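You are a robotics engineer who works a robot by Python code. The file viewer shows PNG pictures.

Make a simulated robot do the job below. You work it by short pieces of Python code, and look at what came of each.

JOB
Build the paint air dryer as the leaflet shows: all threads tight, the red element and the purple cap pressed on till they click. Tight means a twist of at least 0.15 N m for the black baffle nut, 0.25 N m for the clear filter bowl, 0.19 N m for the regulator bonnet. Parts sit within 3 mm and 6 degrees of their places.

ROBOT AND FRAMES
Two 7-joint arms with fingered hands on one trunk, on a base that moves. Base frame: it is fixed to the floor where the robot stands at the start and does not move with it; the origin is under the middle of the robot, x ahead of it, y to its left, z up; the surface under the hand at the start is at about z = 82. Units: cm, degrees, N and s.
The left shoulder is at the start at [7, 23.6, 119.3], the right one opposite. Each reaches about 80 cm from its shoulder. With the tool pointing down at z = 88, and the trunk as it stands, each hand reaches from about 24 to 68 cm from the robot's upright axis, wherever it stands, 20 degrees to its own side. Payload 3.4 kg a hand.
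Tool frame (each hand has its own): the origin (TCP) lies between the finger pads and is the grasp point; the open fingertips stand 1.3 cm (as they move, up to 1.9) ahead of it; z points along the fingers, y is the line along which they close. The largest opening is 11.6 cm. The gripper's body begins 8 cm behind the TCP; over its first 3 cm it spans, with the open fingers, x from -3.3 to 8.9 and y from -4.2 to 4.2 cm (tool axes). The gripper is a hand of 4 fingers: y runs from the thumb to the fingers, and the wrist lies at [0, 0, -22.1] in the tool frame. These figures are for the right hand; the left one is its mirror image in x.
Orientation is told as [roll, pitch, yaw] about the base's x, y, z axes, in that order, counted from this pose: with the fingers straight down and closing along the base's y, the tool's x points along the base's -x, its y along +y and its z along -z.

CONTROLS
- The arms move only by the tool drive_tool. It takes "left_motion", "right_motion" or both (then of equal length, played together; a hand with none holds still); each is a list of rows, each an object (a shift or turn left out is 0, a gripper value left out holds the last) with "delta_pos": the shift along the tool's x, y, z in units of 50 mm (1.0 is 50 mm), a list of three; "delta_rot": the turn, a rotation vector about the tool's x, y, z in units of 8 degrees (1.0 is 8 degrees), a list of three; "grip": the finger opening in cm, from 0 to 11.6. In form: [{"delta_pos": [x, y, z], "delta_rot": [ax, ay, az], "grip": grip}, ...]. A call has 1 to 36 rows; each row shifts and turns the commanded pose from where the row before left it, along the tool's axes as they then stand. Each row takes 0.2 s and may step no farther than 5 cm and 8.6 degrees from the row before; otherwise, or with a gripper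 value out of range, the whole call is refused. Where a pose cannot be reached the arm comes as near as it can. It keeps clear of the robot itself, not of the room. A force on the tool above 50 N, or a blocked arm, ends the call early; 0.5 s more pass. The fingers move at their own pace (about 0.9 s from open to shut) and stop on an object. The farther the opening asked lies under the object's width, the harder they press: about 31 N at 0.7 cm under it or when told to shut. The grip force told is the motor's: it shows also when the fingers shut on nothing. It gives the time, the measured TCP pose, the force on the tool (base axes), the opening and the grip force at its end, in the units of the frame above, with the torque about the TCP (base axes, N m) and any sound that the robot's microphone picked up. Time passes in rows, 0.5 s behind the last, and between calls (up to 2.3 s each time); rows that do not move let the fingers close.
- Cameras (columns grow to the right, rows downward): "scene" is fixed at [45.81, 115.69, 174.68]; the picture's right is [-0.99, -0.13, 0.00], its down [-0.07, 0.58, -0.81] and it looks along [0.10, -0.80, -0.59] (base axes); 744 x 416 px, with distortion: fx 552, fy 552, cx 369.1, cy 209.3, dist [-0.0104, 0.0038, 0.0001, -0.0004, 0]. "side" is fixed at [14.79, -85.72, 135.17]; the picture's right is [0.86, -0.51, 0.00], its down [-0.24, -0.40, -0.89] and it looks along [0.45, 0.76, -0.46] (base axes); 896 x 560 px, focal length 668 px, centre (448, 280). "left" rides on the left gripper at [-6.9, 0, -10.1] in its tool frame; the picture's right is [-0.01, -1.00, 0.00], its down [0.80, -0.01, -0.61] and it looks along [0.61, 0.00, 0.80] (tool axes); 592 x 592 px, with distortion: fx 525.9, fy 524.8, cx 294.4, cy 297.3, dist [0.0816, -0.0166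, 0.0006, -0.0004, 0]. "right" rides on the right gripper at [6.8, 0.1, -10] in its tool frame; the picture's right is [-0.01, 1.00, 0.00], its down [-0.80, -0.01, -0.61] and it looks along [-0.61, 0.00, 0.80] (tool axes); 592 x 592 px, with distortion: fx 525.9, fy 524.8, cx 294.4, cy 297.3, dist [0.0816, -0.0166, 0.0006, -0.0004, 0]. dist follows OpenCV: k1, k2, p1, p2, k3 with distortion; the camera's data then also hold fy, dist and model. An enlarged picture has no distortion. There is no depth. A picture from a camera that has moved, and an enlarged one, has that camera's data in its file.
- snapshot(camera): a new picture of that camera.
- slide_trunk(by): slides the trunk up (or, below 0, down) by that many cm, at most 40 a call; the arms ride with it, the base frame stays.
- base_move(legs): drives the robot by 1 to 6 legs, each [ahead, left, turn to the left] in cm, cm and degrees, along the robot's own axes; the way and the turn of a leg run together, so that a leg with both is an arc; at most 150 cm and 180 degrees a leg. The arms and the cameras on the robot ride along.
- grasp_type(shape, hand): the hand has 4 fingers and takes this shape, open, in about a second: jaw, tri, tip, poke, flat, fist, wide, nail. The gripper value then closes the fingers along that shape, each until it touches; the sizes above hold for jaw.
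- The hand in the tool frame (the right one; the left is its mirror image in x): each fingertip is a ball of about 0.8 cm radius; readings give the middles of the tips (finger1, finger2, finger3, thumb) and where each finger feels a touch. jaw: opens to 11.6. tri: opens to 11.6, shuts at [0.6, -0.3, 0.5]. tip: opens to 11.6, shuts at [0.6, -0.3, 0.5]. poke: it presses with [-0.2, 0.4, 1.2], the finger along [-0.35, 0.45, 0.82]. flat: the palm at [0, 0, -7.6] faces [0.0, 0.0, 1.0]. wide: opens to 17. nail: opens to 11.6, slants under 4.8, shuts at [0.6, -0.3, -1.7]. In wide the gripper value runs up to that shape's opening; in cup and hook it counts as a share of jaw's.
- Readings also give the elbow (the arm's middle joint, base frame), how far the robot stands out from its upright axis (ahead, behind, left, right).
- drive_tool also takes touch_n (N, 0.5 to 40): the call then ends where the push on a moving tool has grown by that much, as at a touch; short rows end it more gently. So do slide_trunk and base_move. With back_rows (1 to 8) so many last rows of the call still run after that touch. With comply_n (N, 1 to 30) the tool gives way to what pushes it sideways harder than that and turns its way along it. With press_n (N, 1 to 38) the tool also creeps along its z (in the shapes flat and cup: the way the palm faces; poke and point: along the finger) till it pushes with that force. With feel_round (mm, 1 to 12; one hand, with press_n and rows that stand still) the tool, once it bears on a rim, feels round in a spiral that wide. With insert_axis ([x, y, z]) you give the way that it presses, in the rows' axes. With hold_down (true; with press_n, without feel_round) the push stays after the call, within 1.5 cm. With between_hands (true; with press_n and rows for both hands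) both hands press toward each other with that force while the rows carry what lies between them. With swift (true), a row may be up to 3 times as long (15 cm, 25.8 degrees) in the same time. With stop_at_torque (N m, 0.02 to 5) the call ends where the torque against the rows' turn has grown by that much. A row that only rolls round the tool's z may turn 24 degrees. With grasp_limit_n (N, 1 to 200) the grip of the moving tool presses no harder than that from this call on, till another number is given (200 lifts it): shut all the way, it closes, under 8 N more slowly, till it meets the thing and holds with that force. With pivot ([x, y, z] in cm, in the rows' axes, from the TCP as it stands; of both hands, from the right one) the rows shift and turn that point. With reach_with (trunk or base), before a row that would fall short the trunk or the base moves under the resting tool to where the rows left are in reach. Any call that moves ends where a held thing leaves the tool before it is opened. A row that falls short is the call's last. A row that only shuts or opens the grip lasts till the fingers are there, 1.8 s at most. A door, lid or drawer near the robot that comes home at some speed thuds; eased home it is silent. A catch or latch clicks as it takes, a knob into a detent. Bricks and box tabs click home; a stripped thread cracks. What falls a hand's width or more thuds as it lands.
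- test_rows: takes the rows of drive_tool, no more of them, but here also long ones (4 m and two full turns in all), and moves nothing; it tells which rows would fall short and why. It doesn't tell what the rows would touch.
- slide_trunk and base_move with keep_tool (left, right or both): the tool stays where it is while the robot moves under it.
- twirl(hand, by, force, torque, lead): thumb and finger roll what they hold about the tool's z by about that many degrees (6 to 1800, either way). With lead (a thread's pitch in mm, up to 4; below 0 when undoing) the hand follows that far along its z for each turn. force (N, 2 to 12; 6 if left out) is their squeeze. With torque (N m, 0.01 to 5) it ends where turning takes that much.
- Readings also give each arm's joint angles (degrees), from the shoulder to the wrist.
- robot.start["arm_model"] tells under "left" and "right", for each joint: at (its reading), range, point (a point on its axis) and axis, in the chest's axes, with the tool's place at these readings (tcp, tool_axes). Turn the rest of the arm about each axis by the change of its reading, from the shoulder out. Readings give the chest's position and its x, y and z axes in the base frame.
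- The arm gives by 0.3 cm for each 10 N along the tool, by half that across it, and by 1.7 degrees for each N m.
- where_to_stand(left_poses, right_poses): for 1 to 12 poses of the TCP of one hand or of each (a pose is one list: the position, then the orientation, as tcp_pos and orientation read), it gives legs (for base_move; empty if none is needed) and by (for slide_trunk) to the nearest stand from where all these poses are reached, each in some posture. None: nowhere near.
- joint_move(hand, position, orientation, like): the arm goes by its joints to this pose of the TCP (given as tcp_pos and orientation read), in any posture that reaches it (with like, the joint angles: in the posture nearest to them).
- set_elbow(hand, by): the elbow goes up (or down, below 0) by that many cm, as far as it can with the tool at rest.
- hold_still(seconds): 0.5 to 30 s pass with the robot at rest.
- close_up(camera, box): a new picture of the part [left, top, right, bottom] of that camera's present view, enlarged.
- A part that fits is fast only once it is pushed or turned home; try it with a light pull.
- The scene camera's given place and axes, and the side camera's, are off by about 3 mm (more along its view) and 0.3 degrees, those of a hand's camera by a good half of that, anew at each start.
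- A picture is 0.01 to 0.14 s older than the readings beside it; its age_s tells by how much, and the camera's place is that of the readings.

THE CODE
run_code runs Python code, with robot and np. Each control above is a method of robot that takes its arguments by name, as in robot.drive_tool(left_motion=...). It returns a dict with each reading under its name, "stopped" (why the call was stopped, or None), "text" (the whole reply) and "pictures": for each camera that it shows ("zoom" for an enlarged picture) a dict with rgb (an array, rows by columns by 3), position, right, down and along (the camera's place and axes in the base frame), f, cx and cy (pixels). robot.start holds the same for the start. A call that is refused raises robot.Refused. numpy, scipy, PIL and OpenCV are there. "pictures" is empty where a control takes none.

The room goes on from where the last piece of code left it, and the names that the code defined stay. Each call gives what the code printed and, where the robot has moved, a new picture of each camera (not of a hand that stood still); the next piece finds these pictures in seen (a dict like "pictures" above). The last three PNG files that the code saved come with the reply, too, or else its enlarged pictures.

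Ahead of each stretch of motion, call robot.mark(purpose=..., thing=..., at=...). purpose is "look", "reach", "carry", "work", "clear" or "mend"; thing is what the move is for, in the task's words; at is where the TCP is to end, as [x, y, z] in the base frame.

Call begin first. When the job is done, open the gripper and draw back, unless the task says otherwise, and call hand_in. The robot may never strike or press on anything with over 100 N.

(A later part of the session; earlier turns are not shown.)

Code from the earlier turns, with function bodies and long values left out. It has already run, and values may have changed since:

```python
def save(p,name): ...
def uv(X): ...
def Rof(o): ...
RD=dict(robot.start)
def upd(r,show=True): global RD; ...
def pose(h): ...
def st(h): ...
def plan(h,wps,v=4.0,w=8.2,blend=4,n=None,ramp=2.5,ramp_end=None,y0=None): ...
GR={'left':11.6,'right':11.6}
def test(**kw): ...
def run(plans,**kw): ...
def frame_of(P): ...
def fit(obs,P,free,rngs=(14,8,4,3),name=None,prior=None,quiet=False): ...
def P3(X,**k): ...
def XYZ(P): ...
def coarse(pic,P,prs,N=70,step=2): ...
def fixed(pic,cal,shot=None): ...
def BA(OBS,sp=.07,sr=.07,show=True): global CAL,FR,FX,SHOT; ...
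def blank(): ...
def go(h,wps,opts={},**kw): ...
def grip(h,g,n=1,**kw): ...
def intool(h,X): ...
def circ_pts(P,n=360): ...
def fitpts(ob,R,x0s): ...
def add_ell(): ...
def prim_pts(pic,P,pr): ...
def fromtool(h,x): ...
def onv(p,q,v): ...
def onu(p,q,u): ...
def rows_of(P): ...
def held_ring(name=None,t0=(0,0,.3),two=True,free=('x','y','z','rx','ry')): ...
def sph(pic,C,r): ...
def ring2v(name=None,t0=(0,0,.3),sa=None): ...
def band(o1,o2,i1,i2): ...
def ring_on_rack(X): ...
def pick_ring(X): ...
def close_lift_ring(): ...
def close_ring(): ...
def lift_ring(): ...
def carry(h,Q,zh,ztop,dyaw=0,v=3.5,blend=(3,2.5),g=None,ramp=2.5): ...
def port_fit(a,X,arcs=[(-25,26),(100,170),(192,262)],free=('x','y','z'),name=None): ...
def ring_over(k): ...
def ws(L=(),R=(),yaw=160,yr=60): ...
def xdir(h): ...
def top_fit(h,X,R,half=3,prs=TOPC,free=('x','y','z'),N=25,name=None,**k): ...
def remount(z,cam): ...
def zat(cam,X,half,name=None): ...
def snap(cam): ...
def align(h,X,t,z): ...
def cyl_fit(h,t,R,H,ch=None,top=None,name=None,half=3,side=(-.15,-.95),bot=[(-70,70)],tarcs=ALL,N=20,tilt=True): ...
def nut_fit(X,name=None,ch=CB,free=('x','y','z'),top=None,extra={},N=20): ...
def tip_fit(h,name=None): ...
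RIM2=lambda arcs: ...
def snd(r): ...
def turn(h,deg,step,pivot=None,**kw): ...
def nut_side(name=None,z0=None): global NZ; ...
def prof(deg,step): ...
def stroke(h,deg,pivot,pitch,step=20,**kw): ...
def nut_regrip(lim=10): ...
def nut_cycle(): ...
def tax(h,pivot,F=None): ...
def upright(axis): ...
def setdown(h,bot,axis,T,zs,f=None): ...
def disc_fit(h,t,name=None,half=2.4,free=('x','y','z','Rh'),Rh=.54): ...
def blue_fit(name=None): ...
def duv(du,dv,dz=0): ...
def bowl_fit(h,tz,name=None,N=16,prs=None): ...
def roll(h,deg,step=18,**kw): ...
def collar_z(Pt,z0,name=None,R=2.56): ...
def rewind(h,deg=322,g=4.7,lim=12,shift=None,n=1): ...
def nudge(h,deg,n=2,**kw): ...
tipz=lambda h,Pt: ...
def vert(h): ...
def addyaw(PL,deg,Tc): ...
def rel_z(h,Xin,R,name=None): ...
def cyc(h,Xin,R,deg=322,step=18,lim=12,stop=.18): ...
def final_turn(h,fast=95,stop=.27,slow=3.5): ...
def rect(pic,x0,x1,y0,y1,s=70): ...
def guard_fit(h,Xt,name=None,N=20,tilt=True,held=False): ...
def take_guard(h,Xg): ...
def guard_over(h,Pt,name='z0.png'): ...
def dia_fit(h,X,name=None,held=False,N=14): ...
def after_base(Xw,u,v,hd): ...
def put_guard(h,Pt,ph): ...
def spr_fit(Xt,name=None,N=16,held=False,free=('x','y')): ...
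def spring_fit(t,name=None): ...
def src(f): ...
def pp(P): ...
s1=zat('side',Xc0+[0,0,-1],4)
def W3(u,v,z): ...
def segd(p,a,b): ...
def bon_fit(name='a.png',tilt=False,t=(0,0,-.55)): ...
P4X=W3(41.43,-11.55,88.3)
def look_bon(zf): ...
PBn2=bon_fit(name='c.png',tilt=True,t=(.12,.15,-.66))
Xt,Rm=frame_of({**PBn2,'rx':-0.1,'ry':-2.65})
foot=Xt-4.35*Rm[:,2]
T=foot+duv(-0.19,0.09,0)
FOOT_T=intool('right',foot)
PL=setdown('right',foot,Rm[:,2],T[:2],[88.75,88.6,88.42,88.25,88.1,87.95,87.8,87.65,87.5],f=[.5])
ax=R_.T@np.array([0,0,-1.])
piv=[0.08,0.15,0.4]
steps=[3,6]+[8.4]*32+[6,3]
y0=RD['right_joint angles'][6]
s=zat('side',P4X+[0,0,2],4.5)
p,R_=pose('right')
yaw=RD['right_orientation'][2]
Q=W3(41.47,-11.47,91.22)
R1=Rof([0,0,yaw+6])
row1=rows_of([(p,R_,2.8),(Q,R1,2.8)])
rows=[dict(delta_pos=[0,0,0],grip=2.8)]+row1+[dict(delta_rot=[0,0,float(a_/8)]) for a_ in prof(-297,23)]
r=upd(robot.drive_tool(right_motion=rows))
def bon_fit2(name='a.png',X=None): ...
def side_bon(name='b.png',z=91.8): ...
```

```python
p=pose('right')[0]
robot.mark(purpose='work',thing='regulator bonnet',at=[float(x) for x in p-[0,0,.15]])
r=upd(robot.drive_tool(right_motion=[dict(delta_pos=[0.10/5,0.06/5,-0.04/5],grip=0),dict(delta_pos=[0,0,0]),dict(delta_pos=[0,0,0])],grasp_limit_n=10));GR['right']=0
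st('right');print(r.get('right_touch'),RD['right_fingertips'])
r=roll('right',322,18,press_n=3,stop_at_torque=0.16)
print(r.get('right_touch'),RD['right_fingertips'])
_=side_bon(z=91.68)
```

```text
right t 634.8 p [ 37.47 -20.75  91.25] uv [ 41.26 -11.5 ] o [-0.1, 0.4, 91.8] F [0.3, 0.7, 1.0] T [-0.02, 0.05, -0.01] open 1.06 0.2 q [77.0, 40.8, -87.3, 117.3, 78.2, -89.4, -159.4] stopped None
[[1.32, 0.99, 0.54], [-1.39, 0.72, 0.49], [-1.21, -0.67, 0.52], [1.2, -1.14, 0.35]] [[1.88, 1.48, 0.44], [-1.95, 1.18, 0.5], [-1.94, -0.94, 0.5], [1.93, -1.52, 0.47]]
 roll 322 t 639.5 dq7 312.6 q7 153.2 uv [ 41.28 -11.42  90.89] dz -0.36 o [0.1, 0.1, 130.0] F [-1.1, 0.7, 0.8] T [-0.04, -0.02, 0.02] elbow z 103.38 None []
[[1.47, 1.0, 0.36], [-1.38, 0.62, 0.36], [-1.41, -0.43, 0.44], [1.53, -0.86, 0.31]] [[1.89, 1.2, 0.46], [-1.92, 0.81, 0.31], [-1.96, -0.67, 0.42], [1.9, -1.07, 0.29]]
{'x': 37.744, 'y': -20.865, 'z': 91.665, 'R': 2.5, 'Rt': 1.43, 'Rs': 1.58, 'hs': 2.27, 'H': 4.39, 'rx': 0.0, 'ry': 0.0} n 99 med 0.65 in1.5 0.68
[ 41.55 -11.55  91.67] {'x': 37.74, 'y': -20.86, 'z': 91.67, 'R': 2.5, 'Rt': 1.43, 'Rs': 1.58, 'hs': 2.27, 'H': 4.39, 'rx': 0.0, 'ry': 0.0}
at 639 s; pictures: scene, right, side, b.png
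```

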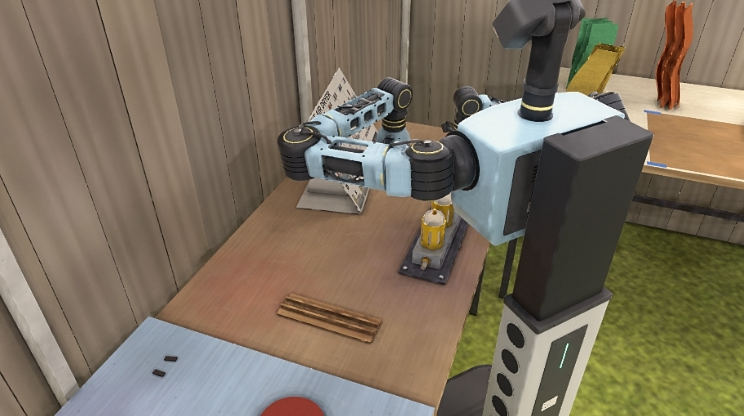

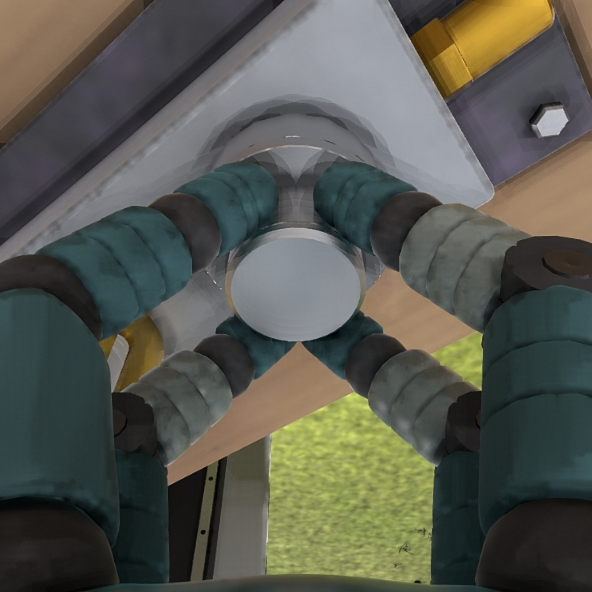

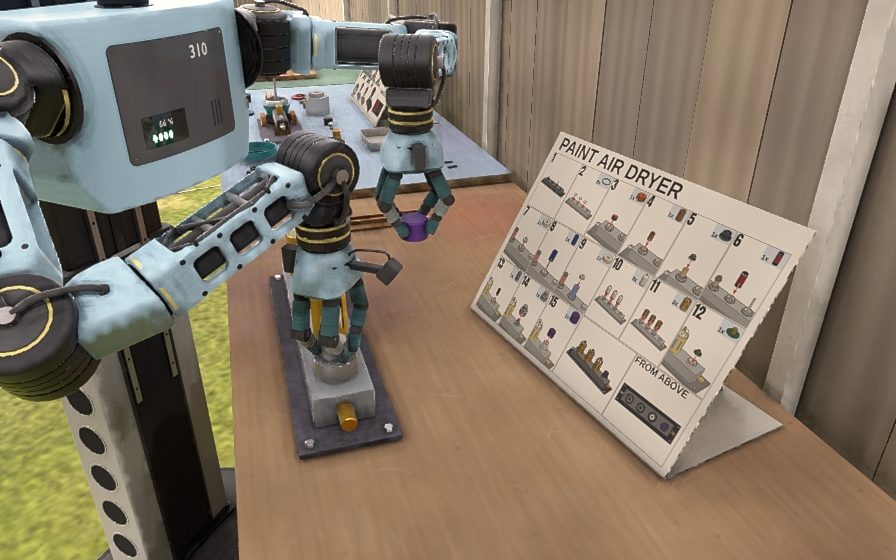

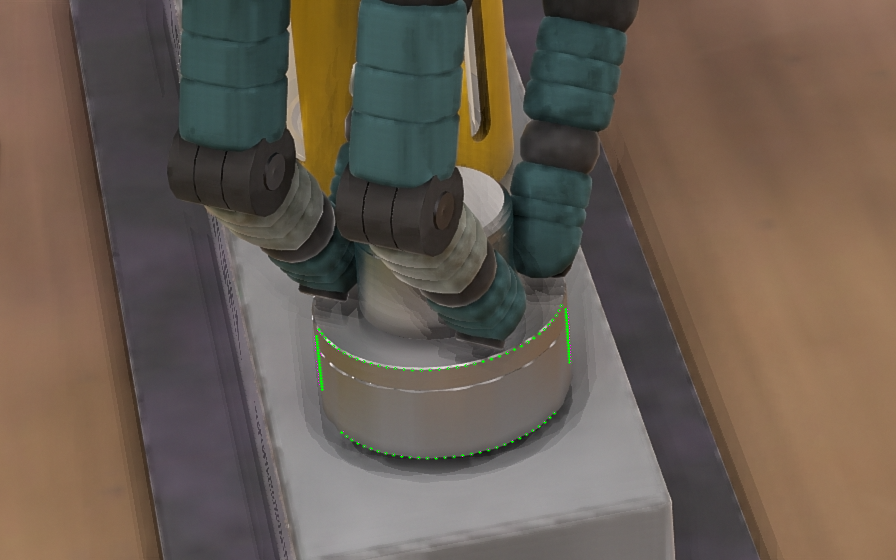

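```python
p=pose('right')[0]
robot.mark(purpose='work',thing='regulator bonnet',at=[float(x) for x in p])
r=rewind('right',322,g=2.8,lim=9,shift=duv(0.12,-0.05,0.14),n=2)
st('right')
r=roll('right',322,10,press_n=3,stop_at_torque=0.16)
print(r.get('right_touch'),RD['right_fingertips'],RD['right_gripper_force'])
_=side_bon(z=91.5)
```

```text
rewound: F [0.0, -0.3, -0.1] [ 41.58 -11.64  91.02] q7 -159.7 None None
 grip 9.2 0.94 F [-2.2, 0.6, 0.6] [[1.52, 0.82, 0.5], [-1.41, 0.91, 0.47], [-1.55, -0.68, 0.34], [1.4, -0.66, 0.21]]
right t 646.7 p [ 37.61 -21.05  90.92] uv [ 41.46 -11.76] o [-0.1, 0.2, 91.7] F [-2.2, 0.6, 0.6] T [0.02, 0.01, -0.06] open 0.94 9.2 q [77.7, 40.8, -88.6, 116.7, 78.4, -88.3, -159.6] stopped None
 roll 322 t 654.1 dq7 313.3 q7 153.7 uv [ 41.49 -11.57  90.74] dz -0.18 o [0.0, 0.0, 129.7] F [-1.7, -0.5, 1.7] T [0.05, -0.02, 0.0] elbow z 103.92 None []
[[1.39, 0.62, 0.25], [-1.48, 0.7, 0.32], [-1.41, -0.66, 0.4], [1.43, -0.59, 0.32]] [[1.92, 0.9, 0.28], [-1.88, 1.01, 0.3], [-1.9, -0.93, 0.41], [1.85, -0.86, 0.37]] 9.2
{'x': 37.708, 'y': -20.865, 'z': 91.511, 'R': 2.5, 'Rt': 1.43, 'Rs': 1.58, 'hs': 2.27, 'H': 4.39, 'rx': 0.0, 'ry': 0.0} n 82 med 0.44 in1.5 0.88
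[ 41.52 -11.56  91.51] {'x': 37.71, 'y': -20.86, 'z': 91.51, 'R': 2.5, 'Rt': 1.43, 'Rs': 1.58, 'hs': 2.27, 'H': 4.39, 'rx': 0.0, 'ry': 0.0}
at 654 s; pictures: scene, side, b.png
```

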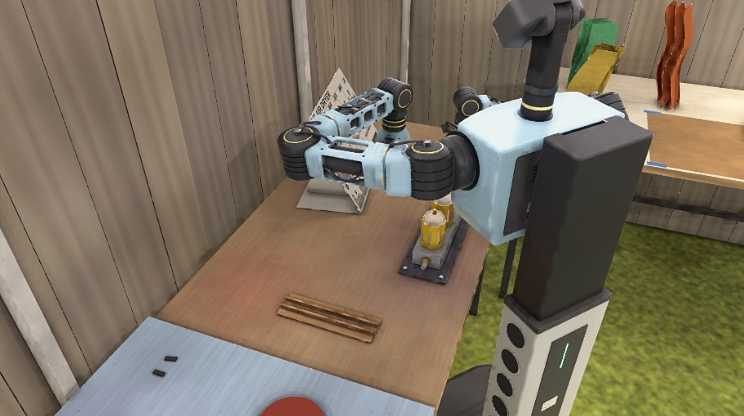

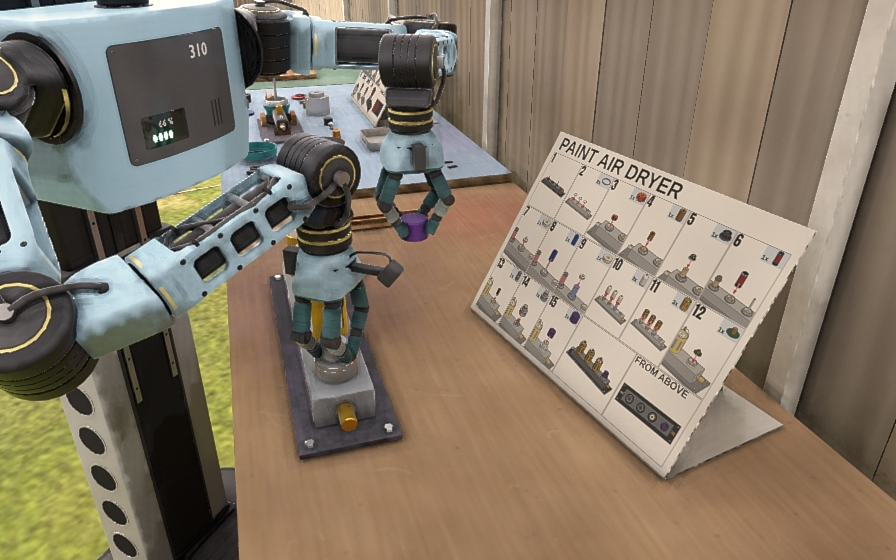

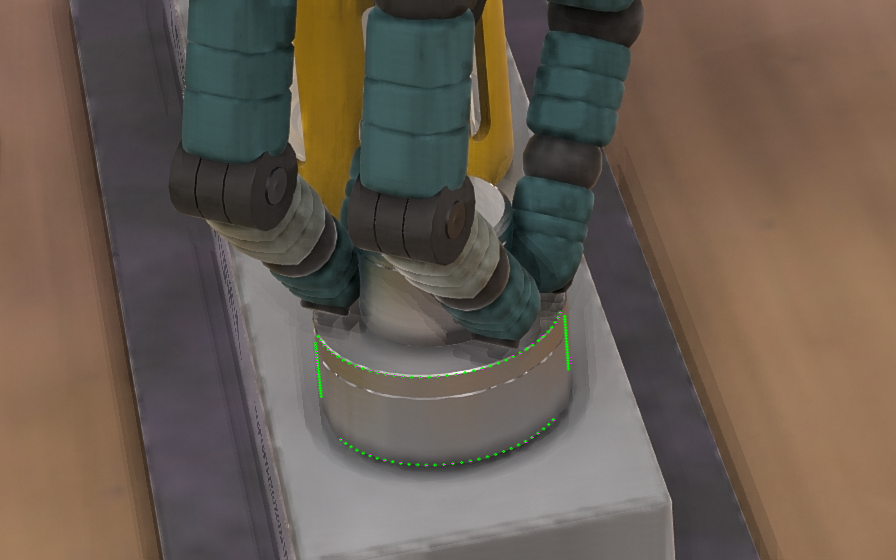

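```python
p=pose('right')[0]
robot.mark(purpose='work',thing='regulator bonnet',at=[float(x) for x in p])
r=rewind('right',250,g=2.8,lim=11,shift=duv(-0.05,0.05,0.14),n=2)
st('right')
r=final_turn('right',fast=95,stop=0.2,slow=3.5)
st('right');print(r.get('right_touch'),RD['right_fingertips'],RD['right_gripper_force'])
_=side_bon(z=91.45)
```

```text
rewound: F [0.3, 0.5, 0.3] [ 41.55 -11.45  90.64] q7 -88.2 None None
 grip 6.4 1.83 F [2.1, -1.5, -0.6] [None, None, [-1.2, -0.79, 0.53], None]
right t 659.9 p [ 37.71 -20.74  90.77] uv [ 41.49 -11.44] o [-0.3, -0.1, 19.4] F [2.1, -1.5, -0.6] T [-0.01, -0.02, 0.0] open 1.83 6.4 q [72.4, 40.4, -83.3, 116.7, 75.5, -91.5, -88.1] stopped None
 final dq7 154.7 of 182.0 q7 66.6 F [-0.5, -3.4, 0.4] T [-0.01, -0.06, 0.08] stopped in row 31 (right hand): the torque grew by the amount asked; the commanded pose is now the measured one []
right t 667.4 p [ 37.52 -21.02  90.41] uv [ 41.37 -11.75] o [-0.1, -0.1, -139.1] F [-0.5, -3.4, 0.4] T [-0.01, -0.06, 0.08] open 1.13 10.8 q [57.4, 37.8, -67.9, 116.5, 67.4, -101.6, 66.6] stopped stopped in row 31 (right hand): the torque grew by the amount asked; the commanded pose is now the measured one
[[1.38, 0.84, 0.38], [-1.38, 0.37, 0.25], [-1.4, -0.32, -0.02], [1.37, -0.96, 0.33]] [[1.93, 1.0, 0.27], [-1.96, 0.51, 0.19], [-1.87, -0.16, 0.28], [1.84, -1.2, 0.18]] 10.8
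{'x': 37.74, 'y': -20.865, 'z': 91.402, 'R': 2.5, 'Rt': 1.43, 'Rs': 1.58, 'hs': 2.27, 'H': 4.39, 'rx': 0.0, 'ry': 0.0} n 96 med 0.9 in1.5 0.6
[ 41.55 -11.55  91.4 ] {'x': 37.74, 'y': -20.86, 'z': 91.4, 'R': 2.5, 'Rt': 1.43, 'Rs': 1.58, 'hs': 2.27, 'H': 4.39, 'rx': 0.0, 'ry': 0.0}
at 667 s; pictures: scene, right, side, b.png
```

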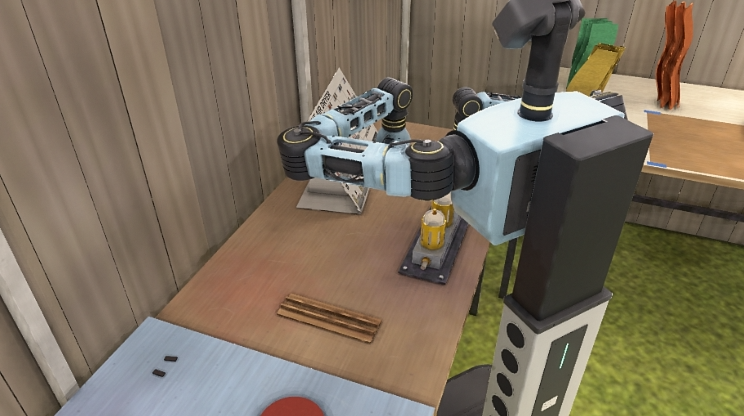

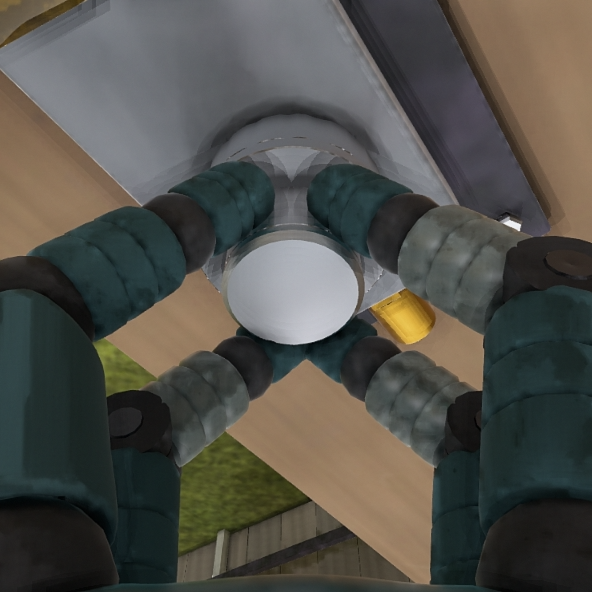

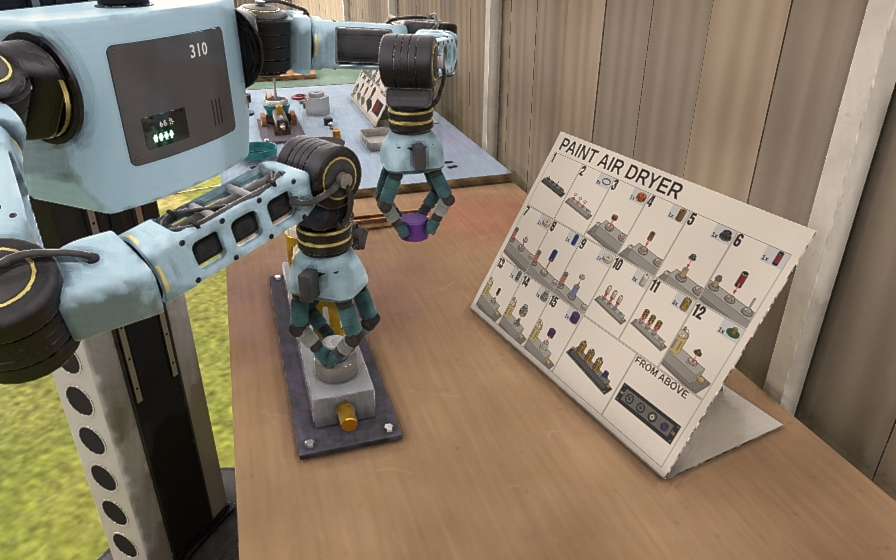

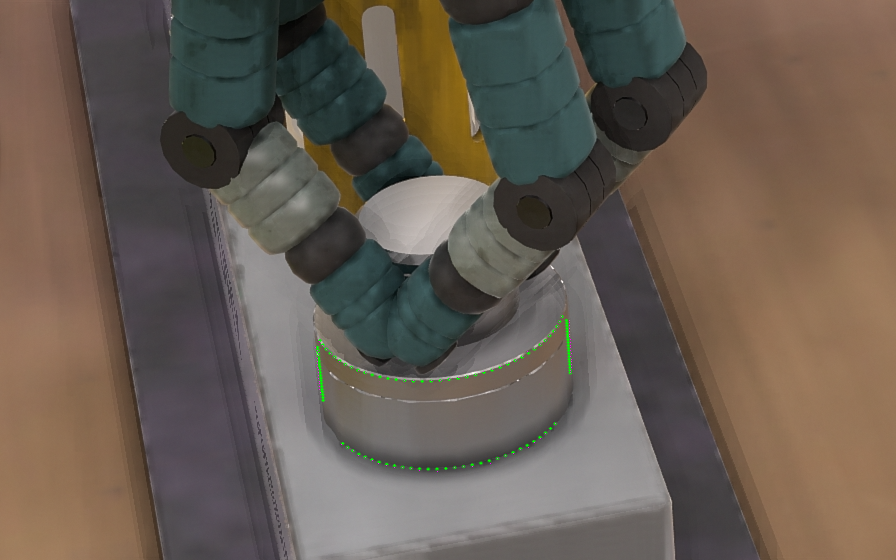

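```python
robot.mark(purpose='work',thing='regulator bonnet',at=[float(x) for x in pose('right')[0]])
tq=nudge('right',2.5,n=2)
print(RD.get('right_touch'),RD['right_fingertips'])
```

```text
nudge 2.5 yaw -139.1 -> -141.5 T [0.05, -0.1, 0.19] F [-1.0, -3.7, 0.7] grip 11.0 None []
[[1.32, 0.87, 0.32], [-1.37, 0.41, 0.22], [-1.45, -0.27, -0.03], [1.41, -1.04, 0.41]] [[1.91, 1.02, 0.34], [-1.96, 0.51, 0.19], [-1.92, 0.02, 0.26], [1.84, -1.2, 0.18]]
at 668 s; pictures: scene, side
```

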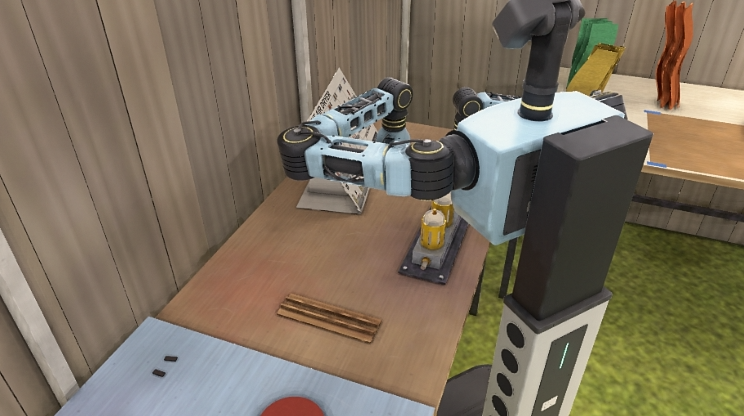

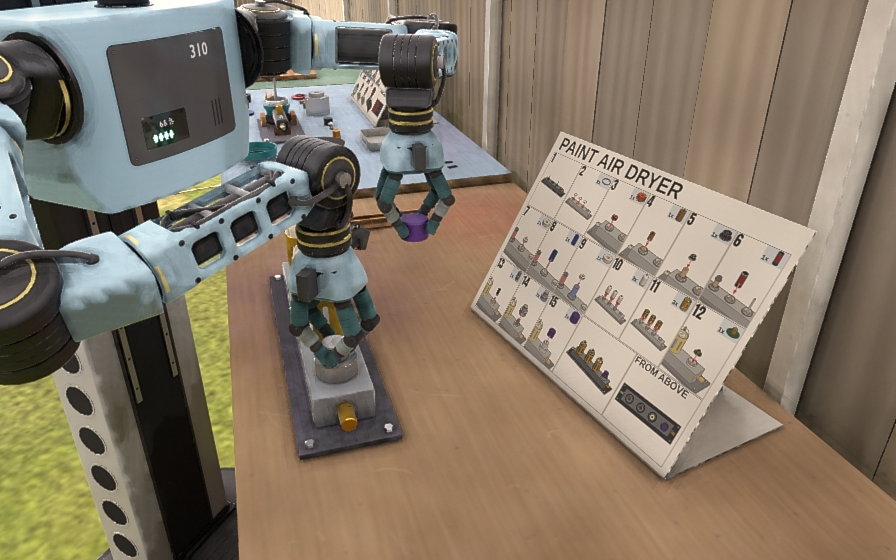

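```python
r=upd(robot.drive_tool(right_motion=[dict(delta_rot=[0,0,1.25/8],grip=0),dict(delta_rot=[0,0,1.25/8])],grasp_limit_n=15))
st('right');print(RD.get('right_touch'),RD['right_fingertips'],snd(r))
```

```text
right t 669.3 p [ 37.5  -21.    90.39] uv [ 41.35 -11.74] o [0.2, 0.0, -144.3] F [-0.4, -3.3, 0.1] T [-0.09, -0.06, 0.24] open 1.13 15.2 q [56.7, 37.7, -67.3, 116.8, 66.8, -101.9, 71.6] stopped None
["right joints allow a turn about the tool's z of: [100.0, -250.0]"]
[[1.53, 0.81, 0.23], None, None, [1.36, -0.97, 0.2]] [[1.89, 1.01, 0.19], [-1.87, 0.69, 0.21], [-1.92, 0.02, 0.26], [1.91, -1.19, 0.23]] None
at 669 s; pictures: scene, side
```

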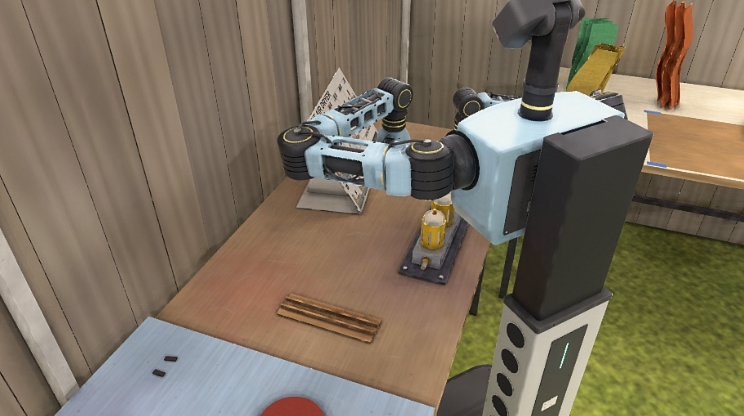

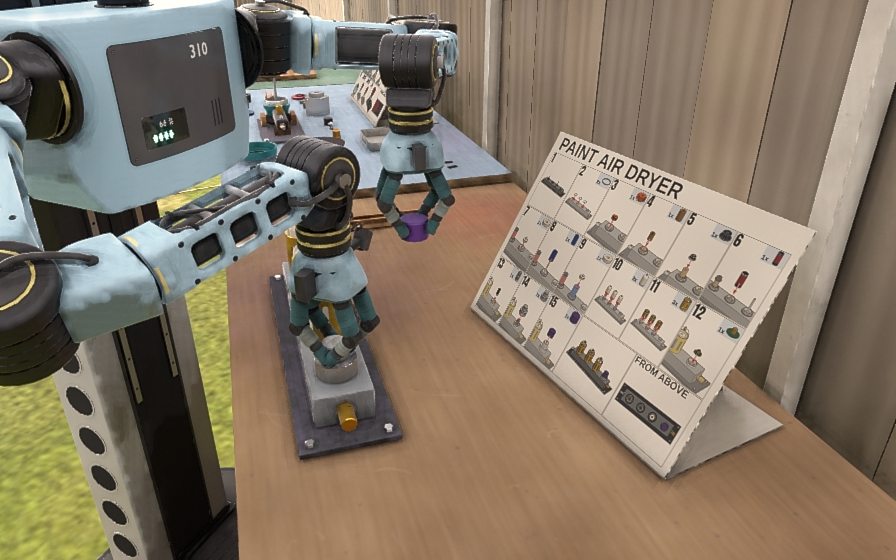

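```python
r=upd(robot.drive_tool(right_motion=[dict(delta_rot=[0,0,1.25/8],grip=0),dict(delta_rot=[0,0,1.25/8])],grasp_limit_n=19))
st('right');print(RD.get('right_touch'),RD['right_fingertips'],snd(r))
a=zat('right',fromtool('right',[0,0,.5]),4.5);save(a,'a.png')
```

```text
right t 670.1 p [ 37.53 -21.04  90.39] uv [ 41.38 -11.77] o [0.1, 0.0, -146.3] F [-0.5, -1.8, -0.1] T [-0.07, -0.07, 0.28] open 1.05 18.9 q [56.5, 37.7, -67.1, 116.6, 66.7, -102.0, 73.5] stopped None
["right joints allow a turn about the tool's z of: [100.0, -250.0]"]
[[1.46, 0.7, 0.2], None, None, [1.46, -0.78, 0.15]] [[1.89, 0.96, 0.17], [-1.86, 0.6, 0.24], [-1.92, 0.02, 0.26], [1.97, -1.02, 0.19]] None
at 670 s; pictures: scene, side, a.png
```

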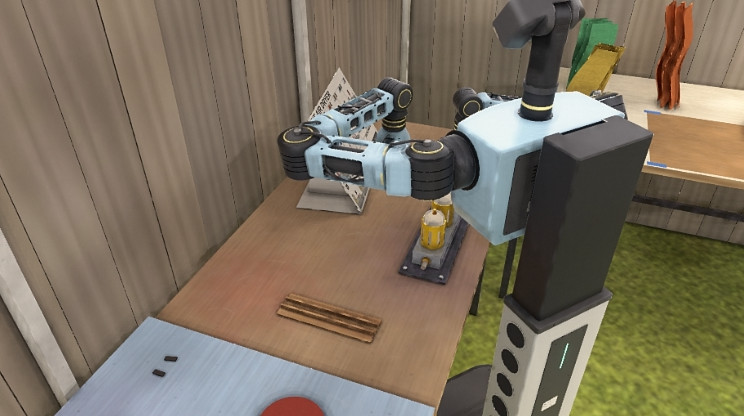

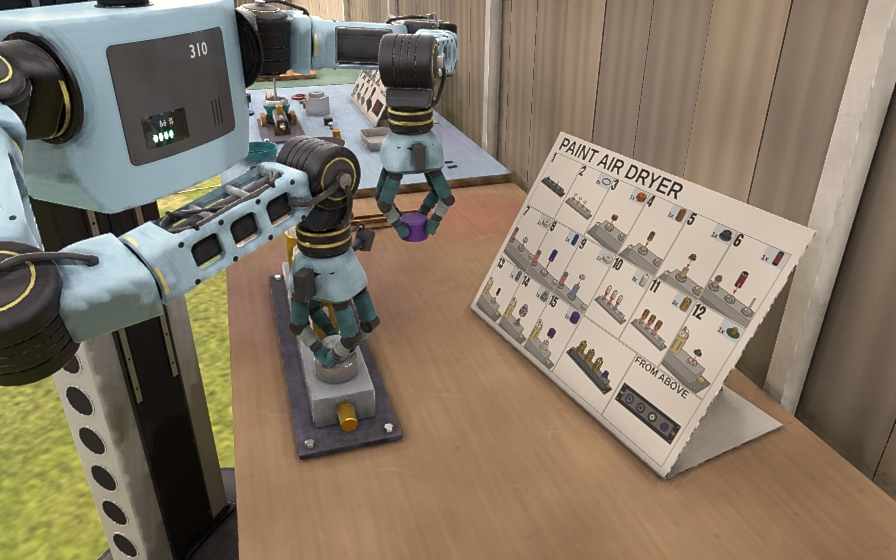

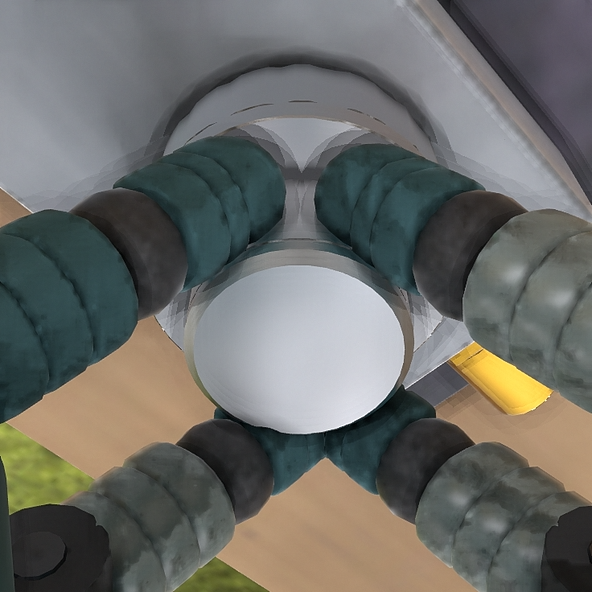

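```python
prsC=[(('circ','Rt',0,[(-60,60),(140,220)]),None),(('circ','R',lambda P:-P['H'],[(-17,17)]),None),(('circ','R',-.2,[(70,110),(250,290)]),None)]
def cap_fit(name='a.png',t=(0,0,-.6),tilt=False):
    X=fromtool('left',t);b=zat('left',X+[0,0,-.8],3.6)
    P=P3(X,R=2.07,Rt=1.88,H=2.65,rx=0,ry=0)
    P=coarse(b,P,prsC[:1],N=20);P=fit([(b,prsC)],P,['x','y','z','Rt'],rngs=(10,6,3),name=name);pp(P)
    print(' top in tool',intool('left',XYZ(P)));return P
PCp=cap_fit()
def side_cap(X,name='b.png',bot=[(-35,35)]):
    s=zat('side',X+[0,0,-2],4.5)
    prs=[(('circ','Rt',0,[(120,240),(-50,50)]),None),(('circ','R',lambda P:-P['H'],[(-60,60)]),None)]
    P=P3(X,R=2.07,Rt=1.88,H=2.65,rx=0,ry=0)
    P=coarse(s,P,prs,N=20);P=fit([(s,prs)],P,['x','y','rx','ry'],rngs=(8,5,3),name=name);pp(P)
    Xt,Rm=frame_of(P);print(' foot',uv(Xt-2.65*Rm[:,2]));return P
_=side_cap(XYZ(PCp))
```

```text
{'x': 55.657, 'y': -7.285, 'z': 98.806, 'R': 2.07, 'Rt': 1.852, 'H': 2.65, 'rx': 0.0, 'ry': 0.0} n 74 med 0.69 in1.5 0.92
[55.83  5.81 98.81] {'x': 55.66, 'y': -7.28, 'z': 98.81, 'R': 2.07, 'Rt': 1.85, 'H': 2.65, 'rx': 0.0, 'ry': 0.0}
 top in tool [ 0.08 -0.03 -0.87]
{'x': 55.717, 'y': -7.916, 'z': 98.806, 'R': 2.07, 'Rt': 1.88, 'H': 2.65, 'rx': 5.2, 'ry': -0.621} n 71 med 0.56 in1.5 0.75
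[56.03  5.21 98.81] {'x': 55.72, 'y': -7.92, 'z': 98.81, 'R': 2.07, 'Rt': 1.88, 'H': 2.65, 'rx': 5.2, 'ry': -0.62}
 foot [56.01  5.45 96.17]
at 670 s; pictures: a.png, b.png
```

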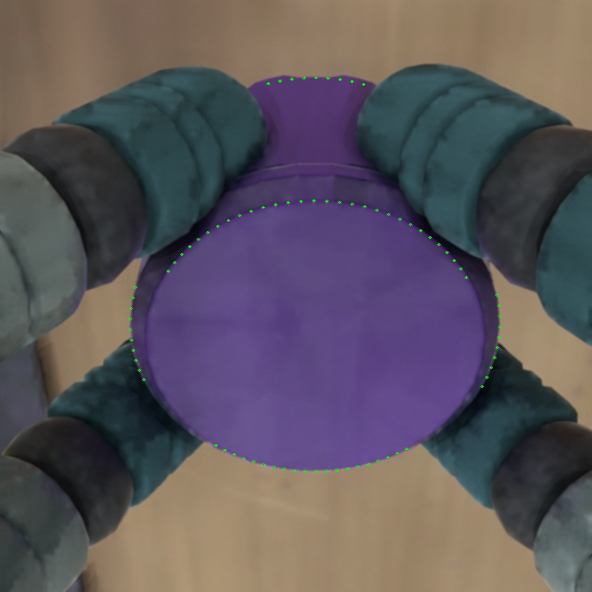

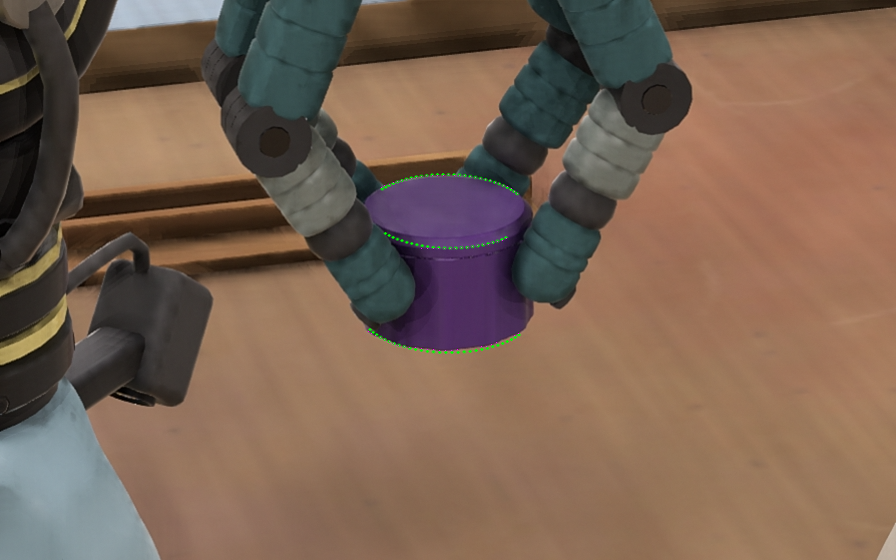

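```python
pL=pose('left')[0];pR=pose('right')[0]
Qr=W3(27,-31,101.5)
robot.mark(purpose='clear',thing='regulator bonnet',at=[float(x) for x in Qr])
GR['right']=2.9
PLr=plan('right',[([pR[0],pR[1],98.0],0),(Qr,0,5.0)],v=3.2,blend=[3.5],ramp=2.5,ramp_end=3)
BT=W3(41.45,-11.55,91.4)
Ql=align('left',BT,(0.05,-0.03),94.1)
PLl=plan('left',[(W3(50,-8.5,98),0),([Ql[0],Ql[1],97],0),(Ql,0)],v=2.6,blend=[5,2],ramp=2.5,ramp_end=3.5)
PLl=[PLl[0]]*5+PLl
n=max(len(PLl),len(PLr));PLr=PLr+[PLr[-1]]*(n-len(PLr))
print(n,[round(float(np.linalg.norm((a[0]-b[0])[:2])),1) for a,b in zip(PLl,PLr)])
print([tuple(np.round(uv(p[0]),1).tolist()) for p in PLl])
print([tuple(np.round(uv(p[0]),1).tolist()) for p in PLr])
t=test(left=PLl,right=PLr);print(t)
```

```text
20 [22.8, 22.8, 22.8, 22.9, 24.6, 27.5, 30.0, 31.6, 32.4, 33.1, 33.8, 34.0, 33.1, 31.2, 28.9, 26.8, 24.9, 24.3, 24.3, 24.3]
[(55.8, 5.9, 97.9), (55.8, 5.9, 97.9), (55.8, 5.9, 97.9), (55.8, 5.9, 97.9), (55.8, 5.9, 97.9), (55.8, 5.9, 97.9), (55.6, 5.4, 97.9), (55.1, 4.1, 97.9), (54.2, 2.0, 98.0), (53.3, -0.2, 98.0), (52.4, -2.5, 98.0), (51.5, -4.7, 98.0), (50.3, -6.7, 97.9), (48.6, -8.4, 97.8), (46.5, -9.7, 97.6), (44.3, -10.5, 97.3), (42.2, -11.2, 96.9), (41.4, -11.5, 95.5), (41.4, -11.5, 94.4), (41.4, -11.5, 94.1)]
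[(41.4, -11.8, 90.4), (41.4, -11.8, 91.0), (41.4, -11.8, 92.8), (41.3, -11.9, 95.6), (40.3, -13.2, 98.0), (38.6, -15.5, 98.7), (36.8, -17.9, 99.1), (35.0, -20.3, 99.6), (33.2, -22.7, 100.0), (31.4, -25.1, 100.4), (29.7, -27.4, 100.9), (28.2, -29.4, 101.2), (27.3, -30.6, 101.4), (27.0, -31.0, 101.5), (27.0, -31.0, 101.5), (27.0, -31.0, 101.5), (27.0, -31.0, 101.5), (27.0, -31.0, 101.5), (27.0, -31.0, 101.5), (27.0, -31.0, 101.5)]
every row is in reach
left fingertips at the last pose, as now bent (base frame): [[36.9, -18.7, 93.9], [35.5, -22.2, 93.8], [39.2, -23.1, 93.8], [39.5, -19.3, 93.9]]
right fingertips at the last pose, as now bent (base frame): [[21.1, -35.7, 101.4], [17.8, -37.6, 101.4], [17.5, -37.0, 101.4], [20.2, -34.1, 101.4]]
at 670 s; pictures: scene, side
```

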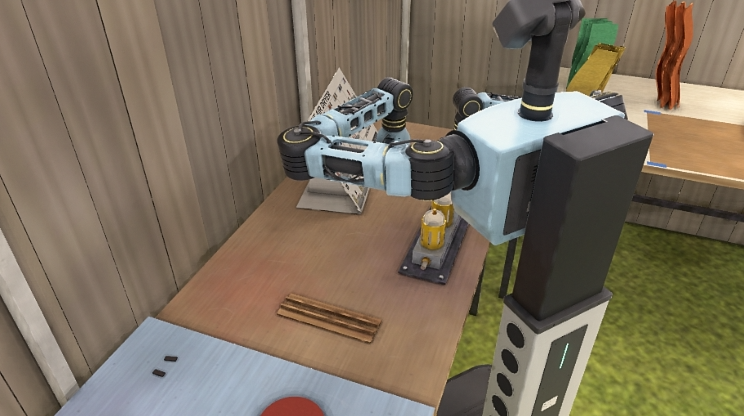

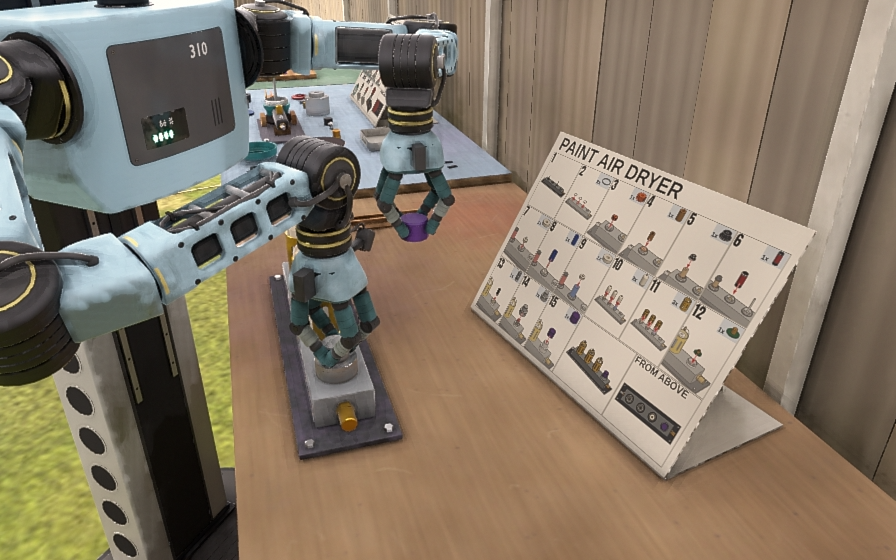

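```python
robot.mark(purpose='clear',thing='regulator bonnet',at=[float(x) for x in Qr])
r=upd(robot.drive_tool(right_motion=[dict(delta_pos=[0,0,0],grip=2.9)]));GR['right']=2.9;st('right');print(r.get('right_touch'),snd(r))
pR=pose('right')[0]
PLr=plan('right',[([pR[0],pR[1],98.0],0),(Qr,0,5.0)],v=3.2,blend=[3.5],ramp=2.5,ramp_end=3)
PLl=PLl[3:]
robot.mark(purpose='carry',thing='purple cap',at=[float(x) for x in Ql])
r=run({'left':PLl,'right':PLr});print(r.get('left_touch'),snd(r))
PCp=cap_fit(t=(0.05,0,-.8))
s=zat('side',BT+[0,0,.5],5);save(s,'b.png')
c=zat('scene',BT+[0,0,.5],6);save(c,'c.png')
```

```text
right t 671.5 p [ 37.57 -20.84  90.48] uv [ 41.38 -11.57] o [-0.2, -0.3, -147.0] F [-0.1, 0.9, -0.4] T [-0.02, 0.01, 0.02] open 2.91 0.0 q [56.7, 37.2, -67.1, 116.4, 66.8, -102.5, 74.4] stopped None
["right joints allow a turn about the tool's z of: [100.0, -250.0]"]
None None
left t 676.1 p [ 37.74 -20.81  94.3 ] uv [ 41.54 -11.5 ] o [0.0, -0.1, 76.2] F [-0.9, -0.1, -0.4] T [0.01, -0.01, 0.01] open 1.99 11.9 q [81.8, -2.2, -86.9, 83.5, 81.3, -92.3, -54.5] stopped None
   err [ 0.11 -0.02  0.2 ] rows 16
right t 676.1 p [ 18.94 -36.49 101.42] uv [ 26.88 -31.11] o [0.2, -0.2, -147.0] F [0.4, -1.1, -0.2] T [0.03, -0.02, -0.02] open 4.94 0.0 q [69.2, 78.2, -59.3, 115.3, 90.2, -101.0, 39.1] stopped None
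   err [-0.14 -0.08 -0.08] rows 16
["left joints allow a turn about the tool's z of: [110.0, -230.0]", "right joints allow a turn about the tool's z of: [130.0, -210.0]"]
[[-1.5, 1.18, 0.67], [1.57, 1.52, 0.37], [1.62, -1.55, 0.4], [-1.46, -1.24, 0.86]] None
{'x': 37.745, 'y': -20.918, 'z': 95.198, 'R': 2.07, 'Rt': 1.845, 'H': 2.65, 'rx': 0.0, 'ry': 0.0} n 73 med 0.65 in1.5 0.93
[ 41.57 -11.6   95.2 ] {'x': 37.75, 'y': -20.92, 'z': 95.2, 'R': 2.07, 'Rt': 1.85, 'H': 2.65, 'rx': 0.0, 'ry': 0.0}
 top in tool [ 0.1  -0.03 -0.9 ]
at 676 s; pictures: scene, right, left, side, a.png, b.png, c.png
```

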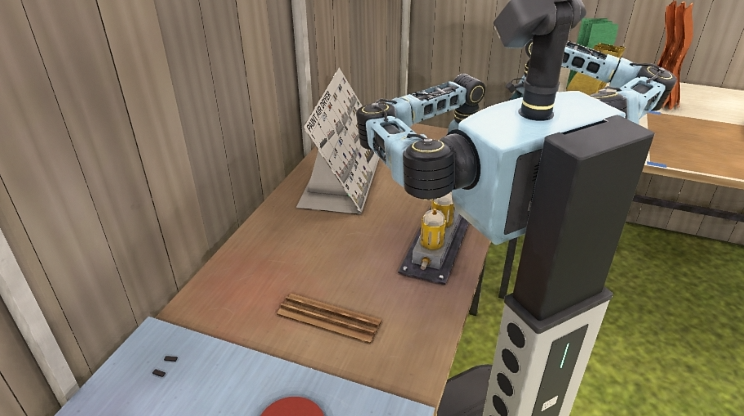

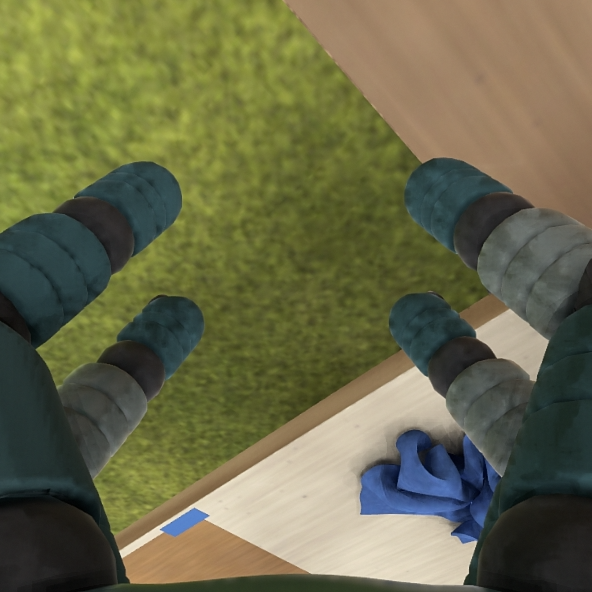

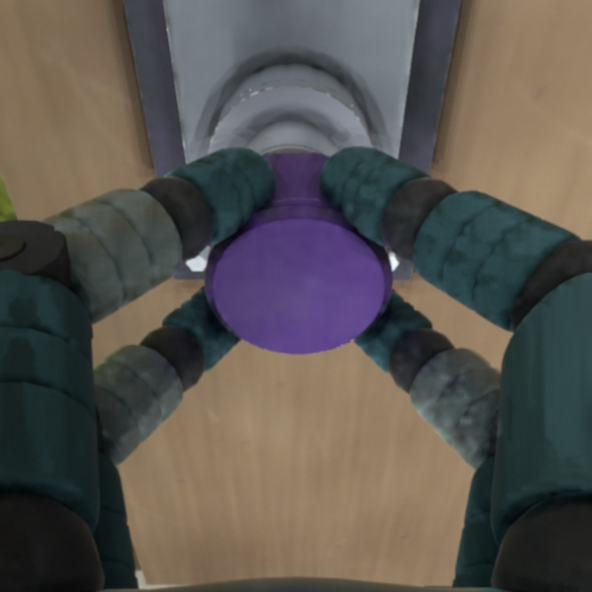

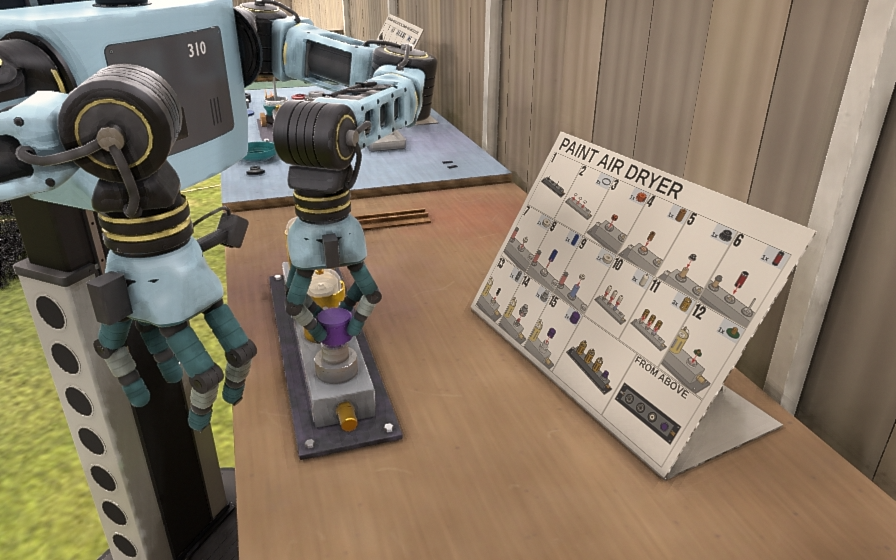

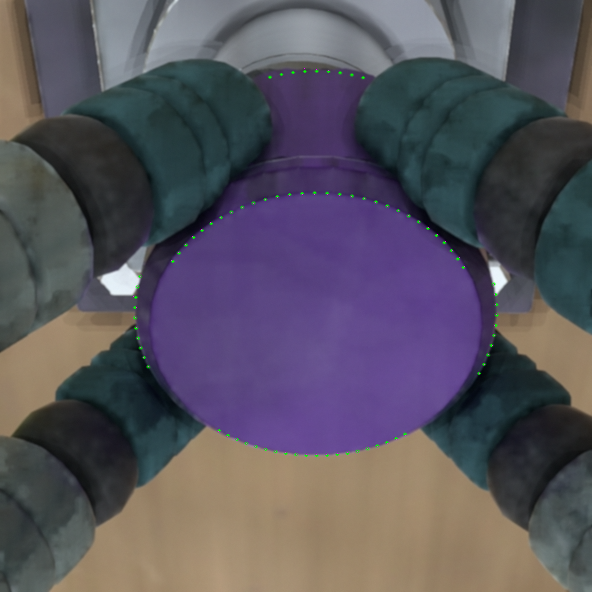

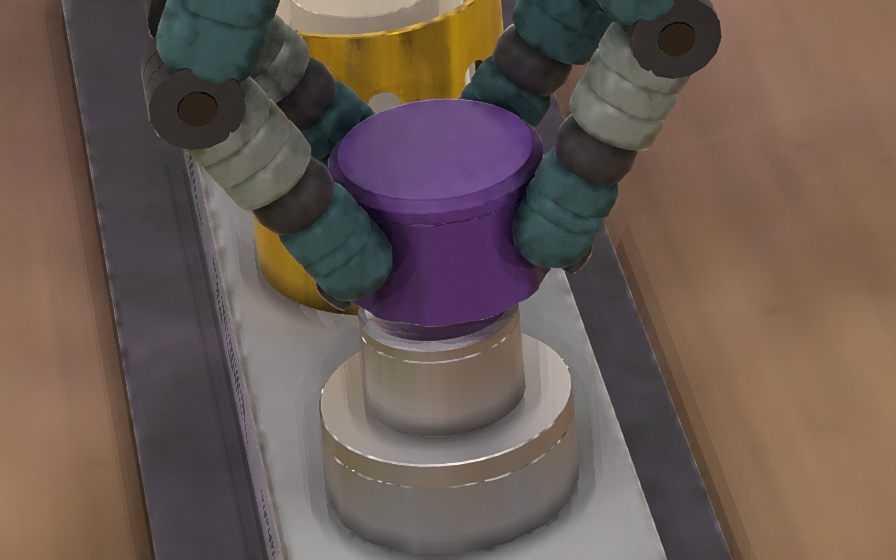

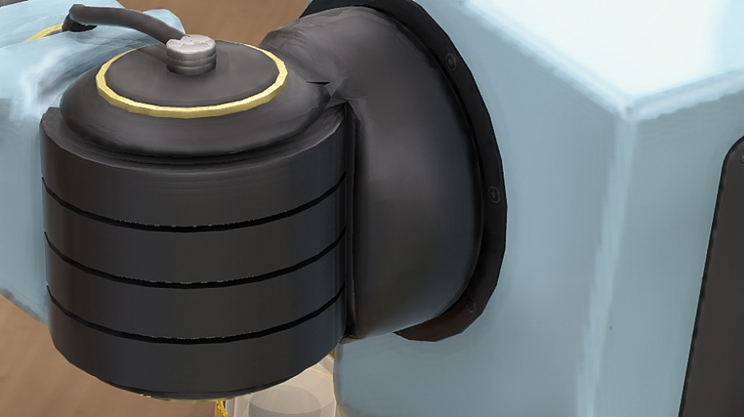

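```python
prsT=[(('circ','Rt',0,[(0,360)]),None),(('circ','R',lambda P:-P['c'],[(-60,60)]),None),(('circ','R',lambda P:-P['H'],[(-60,60)]),None),(('side','R',-.5,-2.2,(1,-1)),None)]
P=P3(W3(68.79,15.46,84.75),R=2.08,Rt=1.88,H=2.72,c=.2)
P=fit([(s1,prsT)],P,['x','y','R','Rt','H','c'],rngs=(4,3,2),name='a.png');pp(P);CD={k:P[k] for k in('R','Rt','H','c')}
s=zat('side',BT+[0,0,.5],5)
prs2=[(('circ','Rt',0,[(0,360)]),None),(('circ','R',lambda P:-P['c'],[(-35,50),(85,105),(255,275)]),None),(('circ','R',lambda P:-P['H'],[(-40,55)]),None)]
P=P3(W3(41.6,-11.7,95.15),rx=0,ry=0,**CD)
P=coarse(s,P,prs2,N=16);P=fit([(s,prs2)],P,['x','y','rx','ry'],rngs=(6,4,3,2),name='b.png');pp(P);Xt,Rm=frame_of(P);print(' foot',uv(Xt-P['H']*Rm[:,2]),'axis',Rm[:,2]);PCs=P
prs3=[(('circ','R',lambda P:-P['hs'],[(-110,110)]),None),(('circ','Rs',lambda P:-P['hs'],[(-70,70)]),None),(('side','Rs',-.4,-1.8,(1,-1)),None),(('side','R',-2.8,-4.1,(1,-1)),None)]
P=P3(W3(41.55,-11.55,91.42),R=2.5,Rt=1.43,Rs=1.58,hs=2.27,H=4.39)
P=fit([(s,prs3)],P,['x','z'],rngs=(6,4,3),name='c.png');pp(P)
```

```text
{'x': 70.527, 'y': -0.858, 'z': 84.75, 'R': 2.089, 'Rt': 1.879, 'H': 2.778, 'c': 0.199} n 179 med 0.17 in1.5 0.98
[68.81 15.51 84.75] {'x': 70.53, 'y': -0.86, 'z': 84.75, 'R': 2.09, 'Rt': 1.88, 'H': 2.78, 'c': 0.2}
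{'x': 37.821, 'y': -21.265, 'z': 95.15, 'rx': 0.88, 'ry': -0.392, 'R': 2.089, 'Rt': 1.879, 'H': 2.778, 'c': 0.199} n 143 med 0.3 in1.5 0.99
[ 41.72 -11.92  95.15] {'x': 37.82, 'y': -21.27, 'z': 95.15, 'rx': 0.88, 'ry': -0.39, 'R': 2.09, 'Rt': 1.88, 'H': 2.78, 'c': 0.2}
 foot [ 41.73 -11.88  92.37] axis [-0.01 -0.02  1.  ]
{'x': 37.748, 'y': -20.865, 'z': 91.413, 'R': 2.5, 'Rt': 1.43, 'Rs': 1.58, 'hs': 2.27, 'H': 4.39} n 153 med 1.0 in1.5 0.68
[ 41.56 -11.55  91.41] {'x': 37.75, 'y': -20.86, 'z': 91.41, 'R': 2.5, 'Rt': 1.43, 'Rs': 1.58, 'hs': 2.27, 'H': 4.39}
at 676 s; pictures: a.png, b.png, c.png
```

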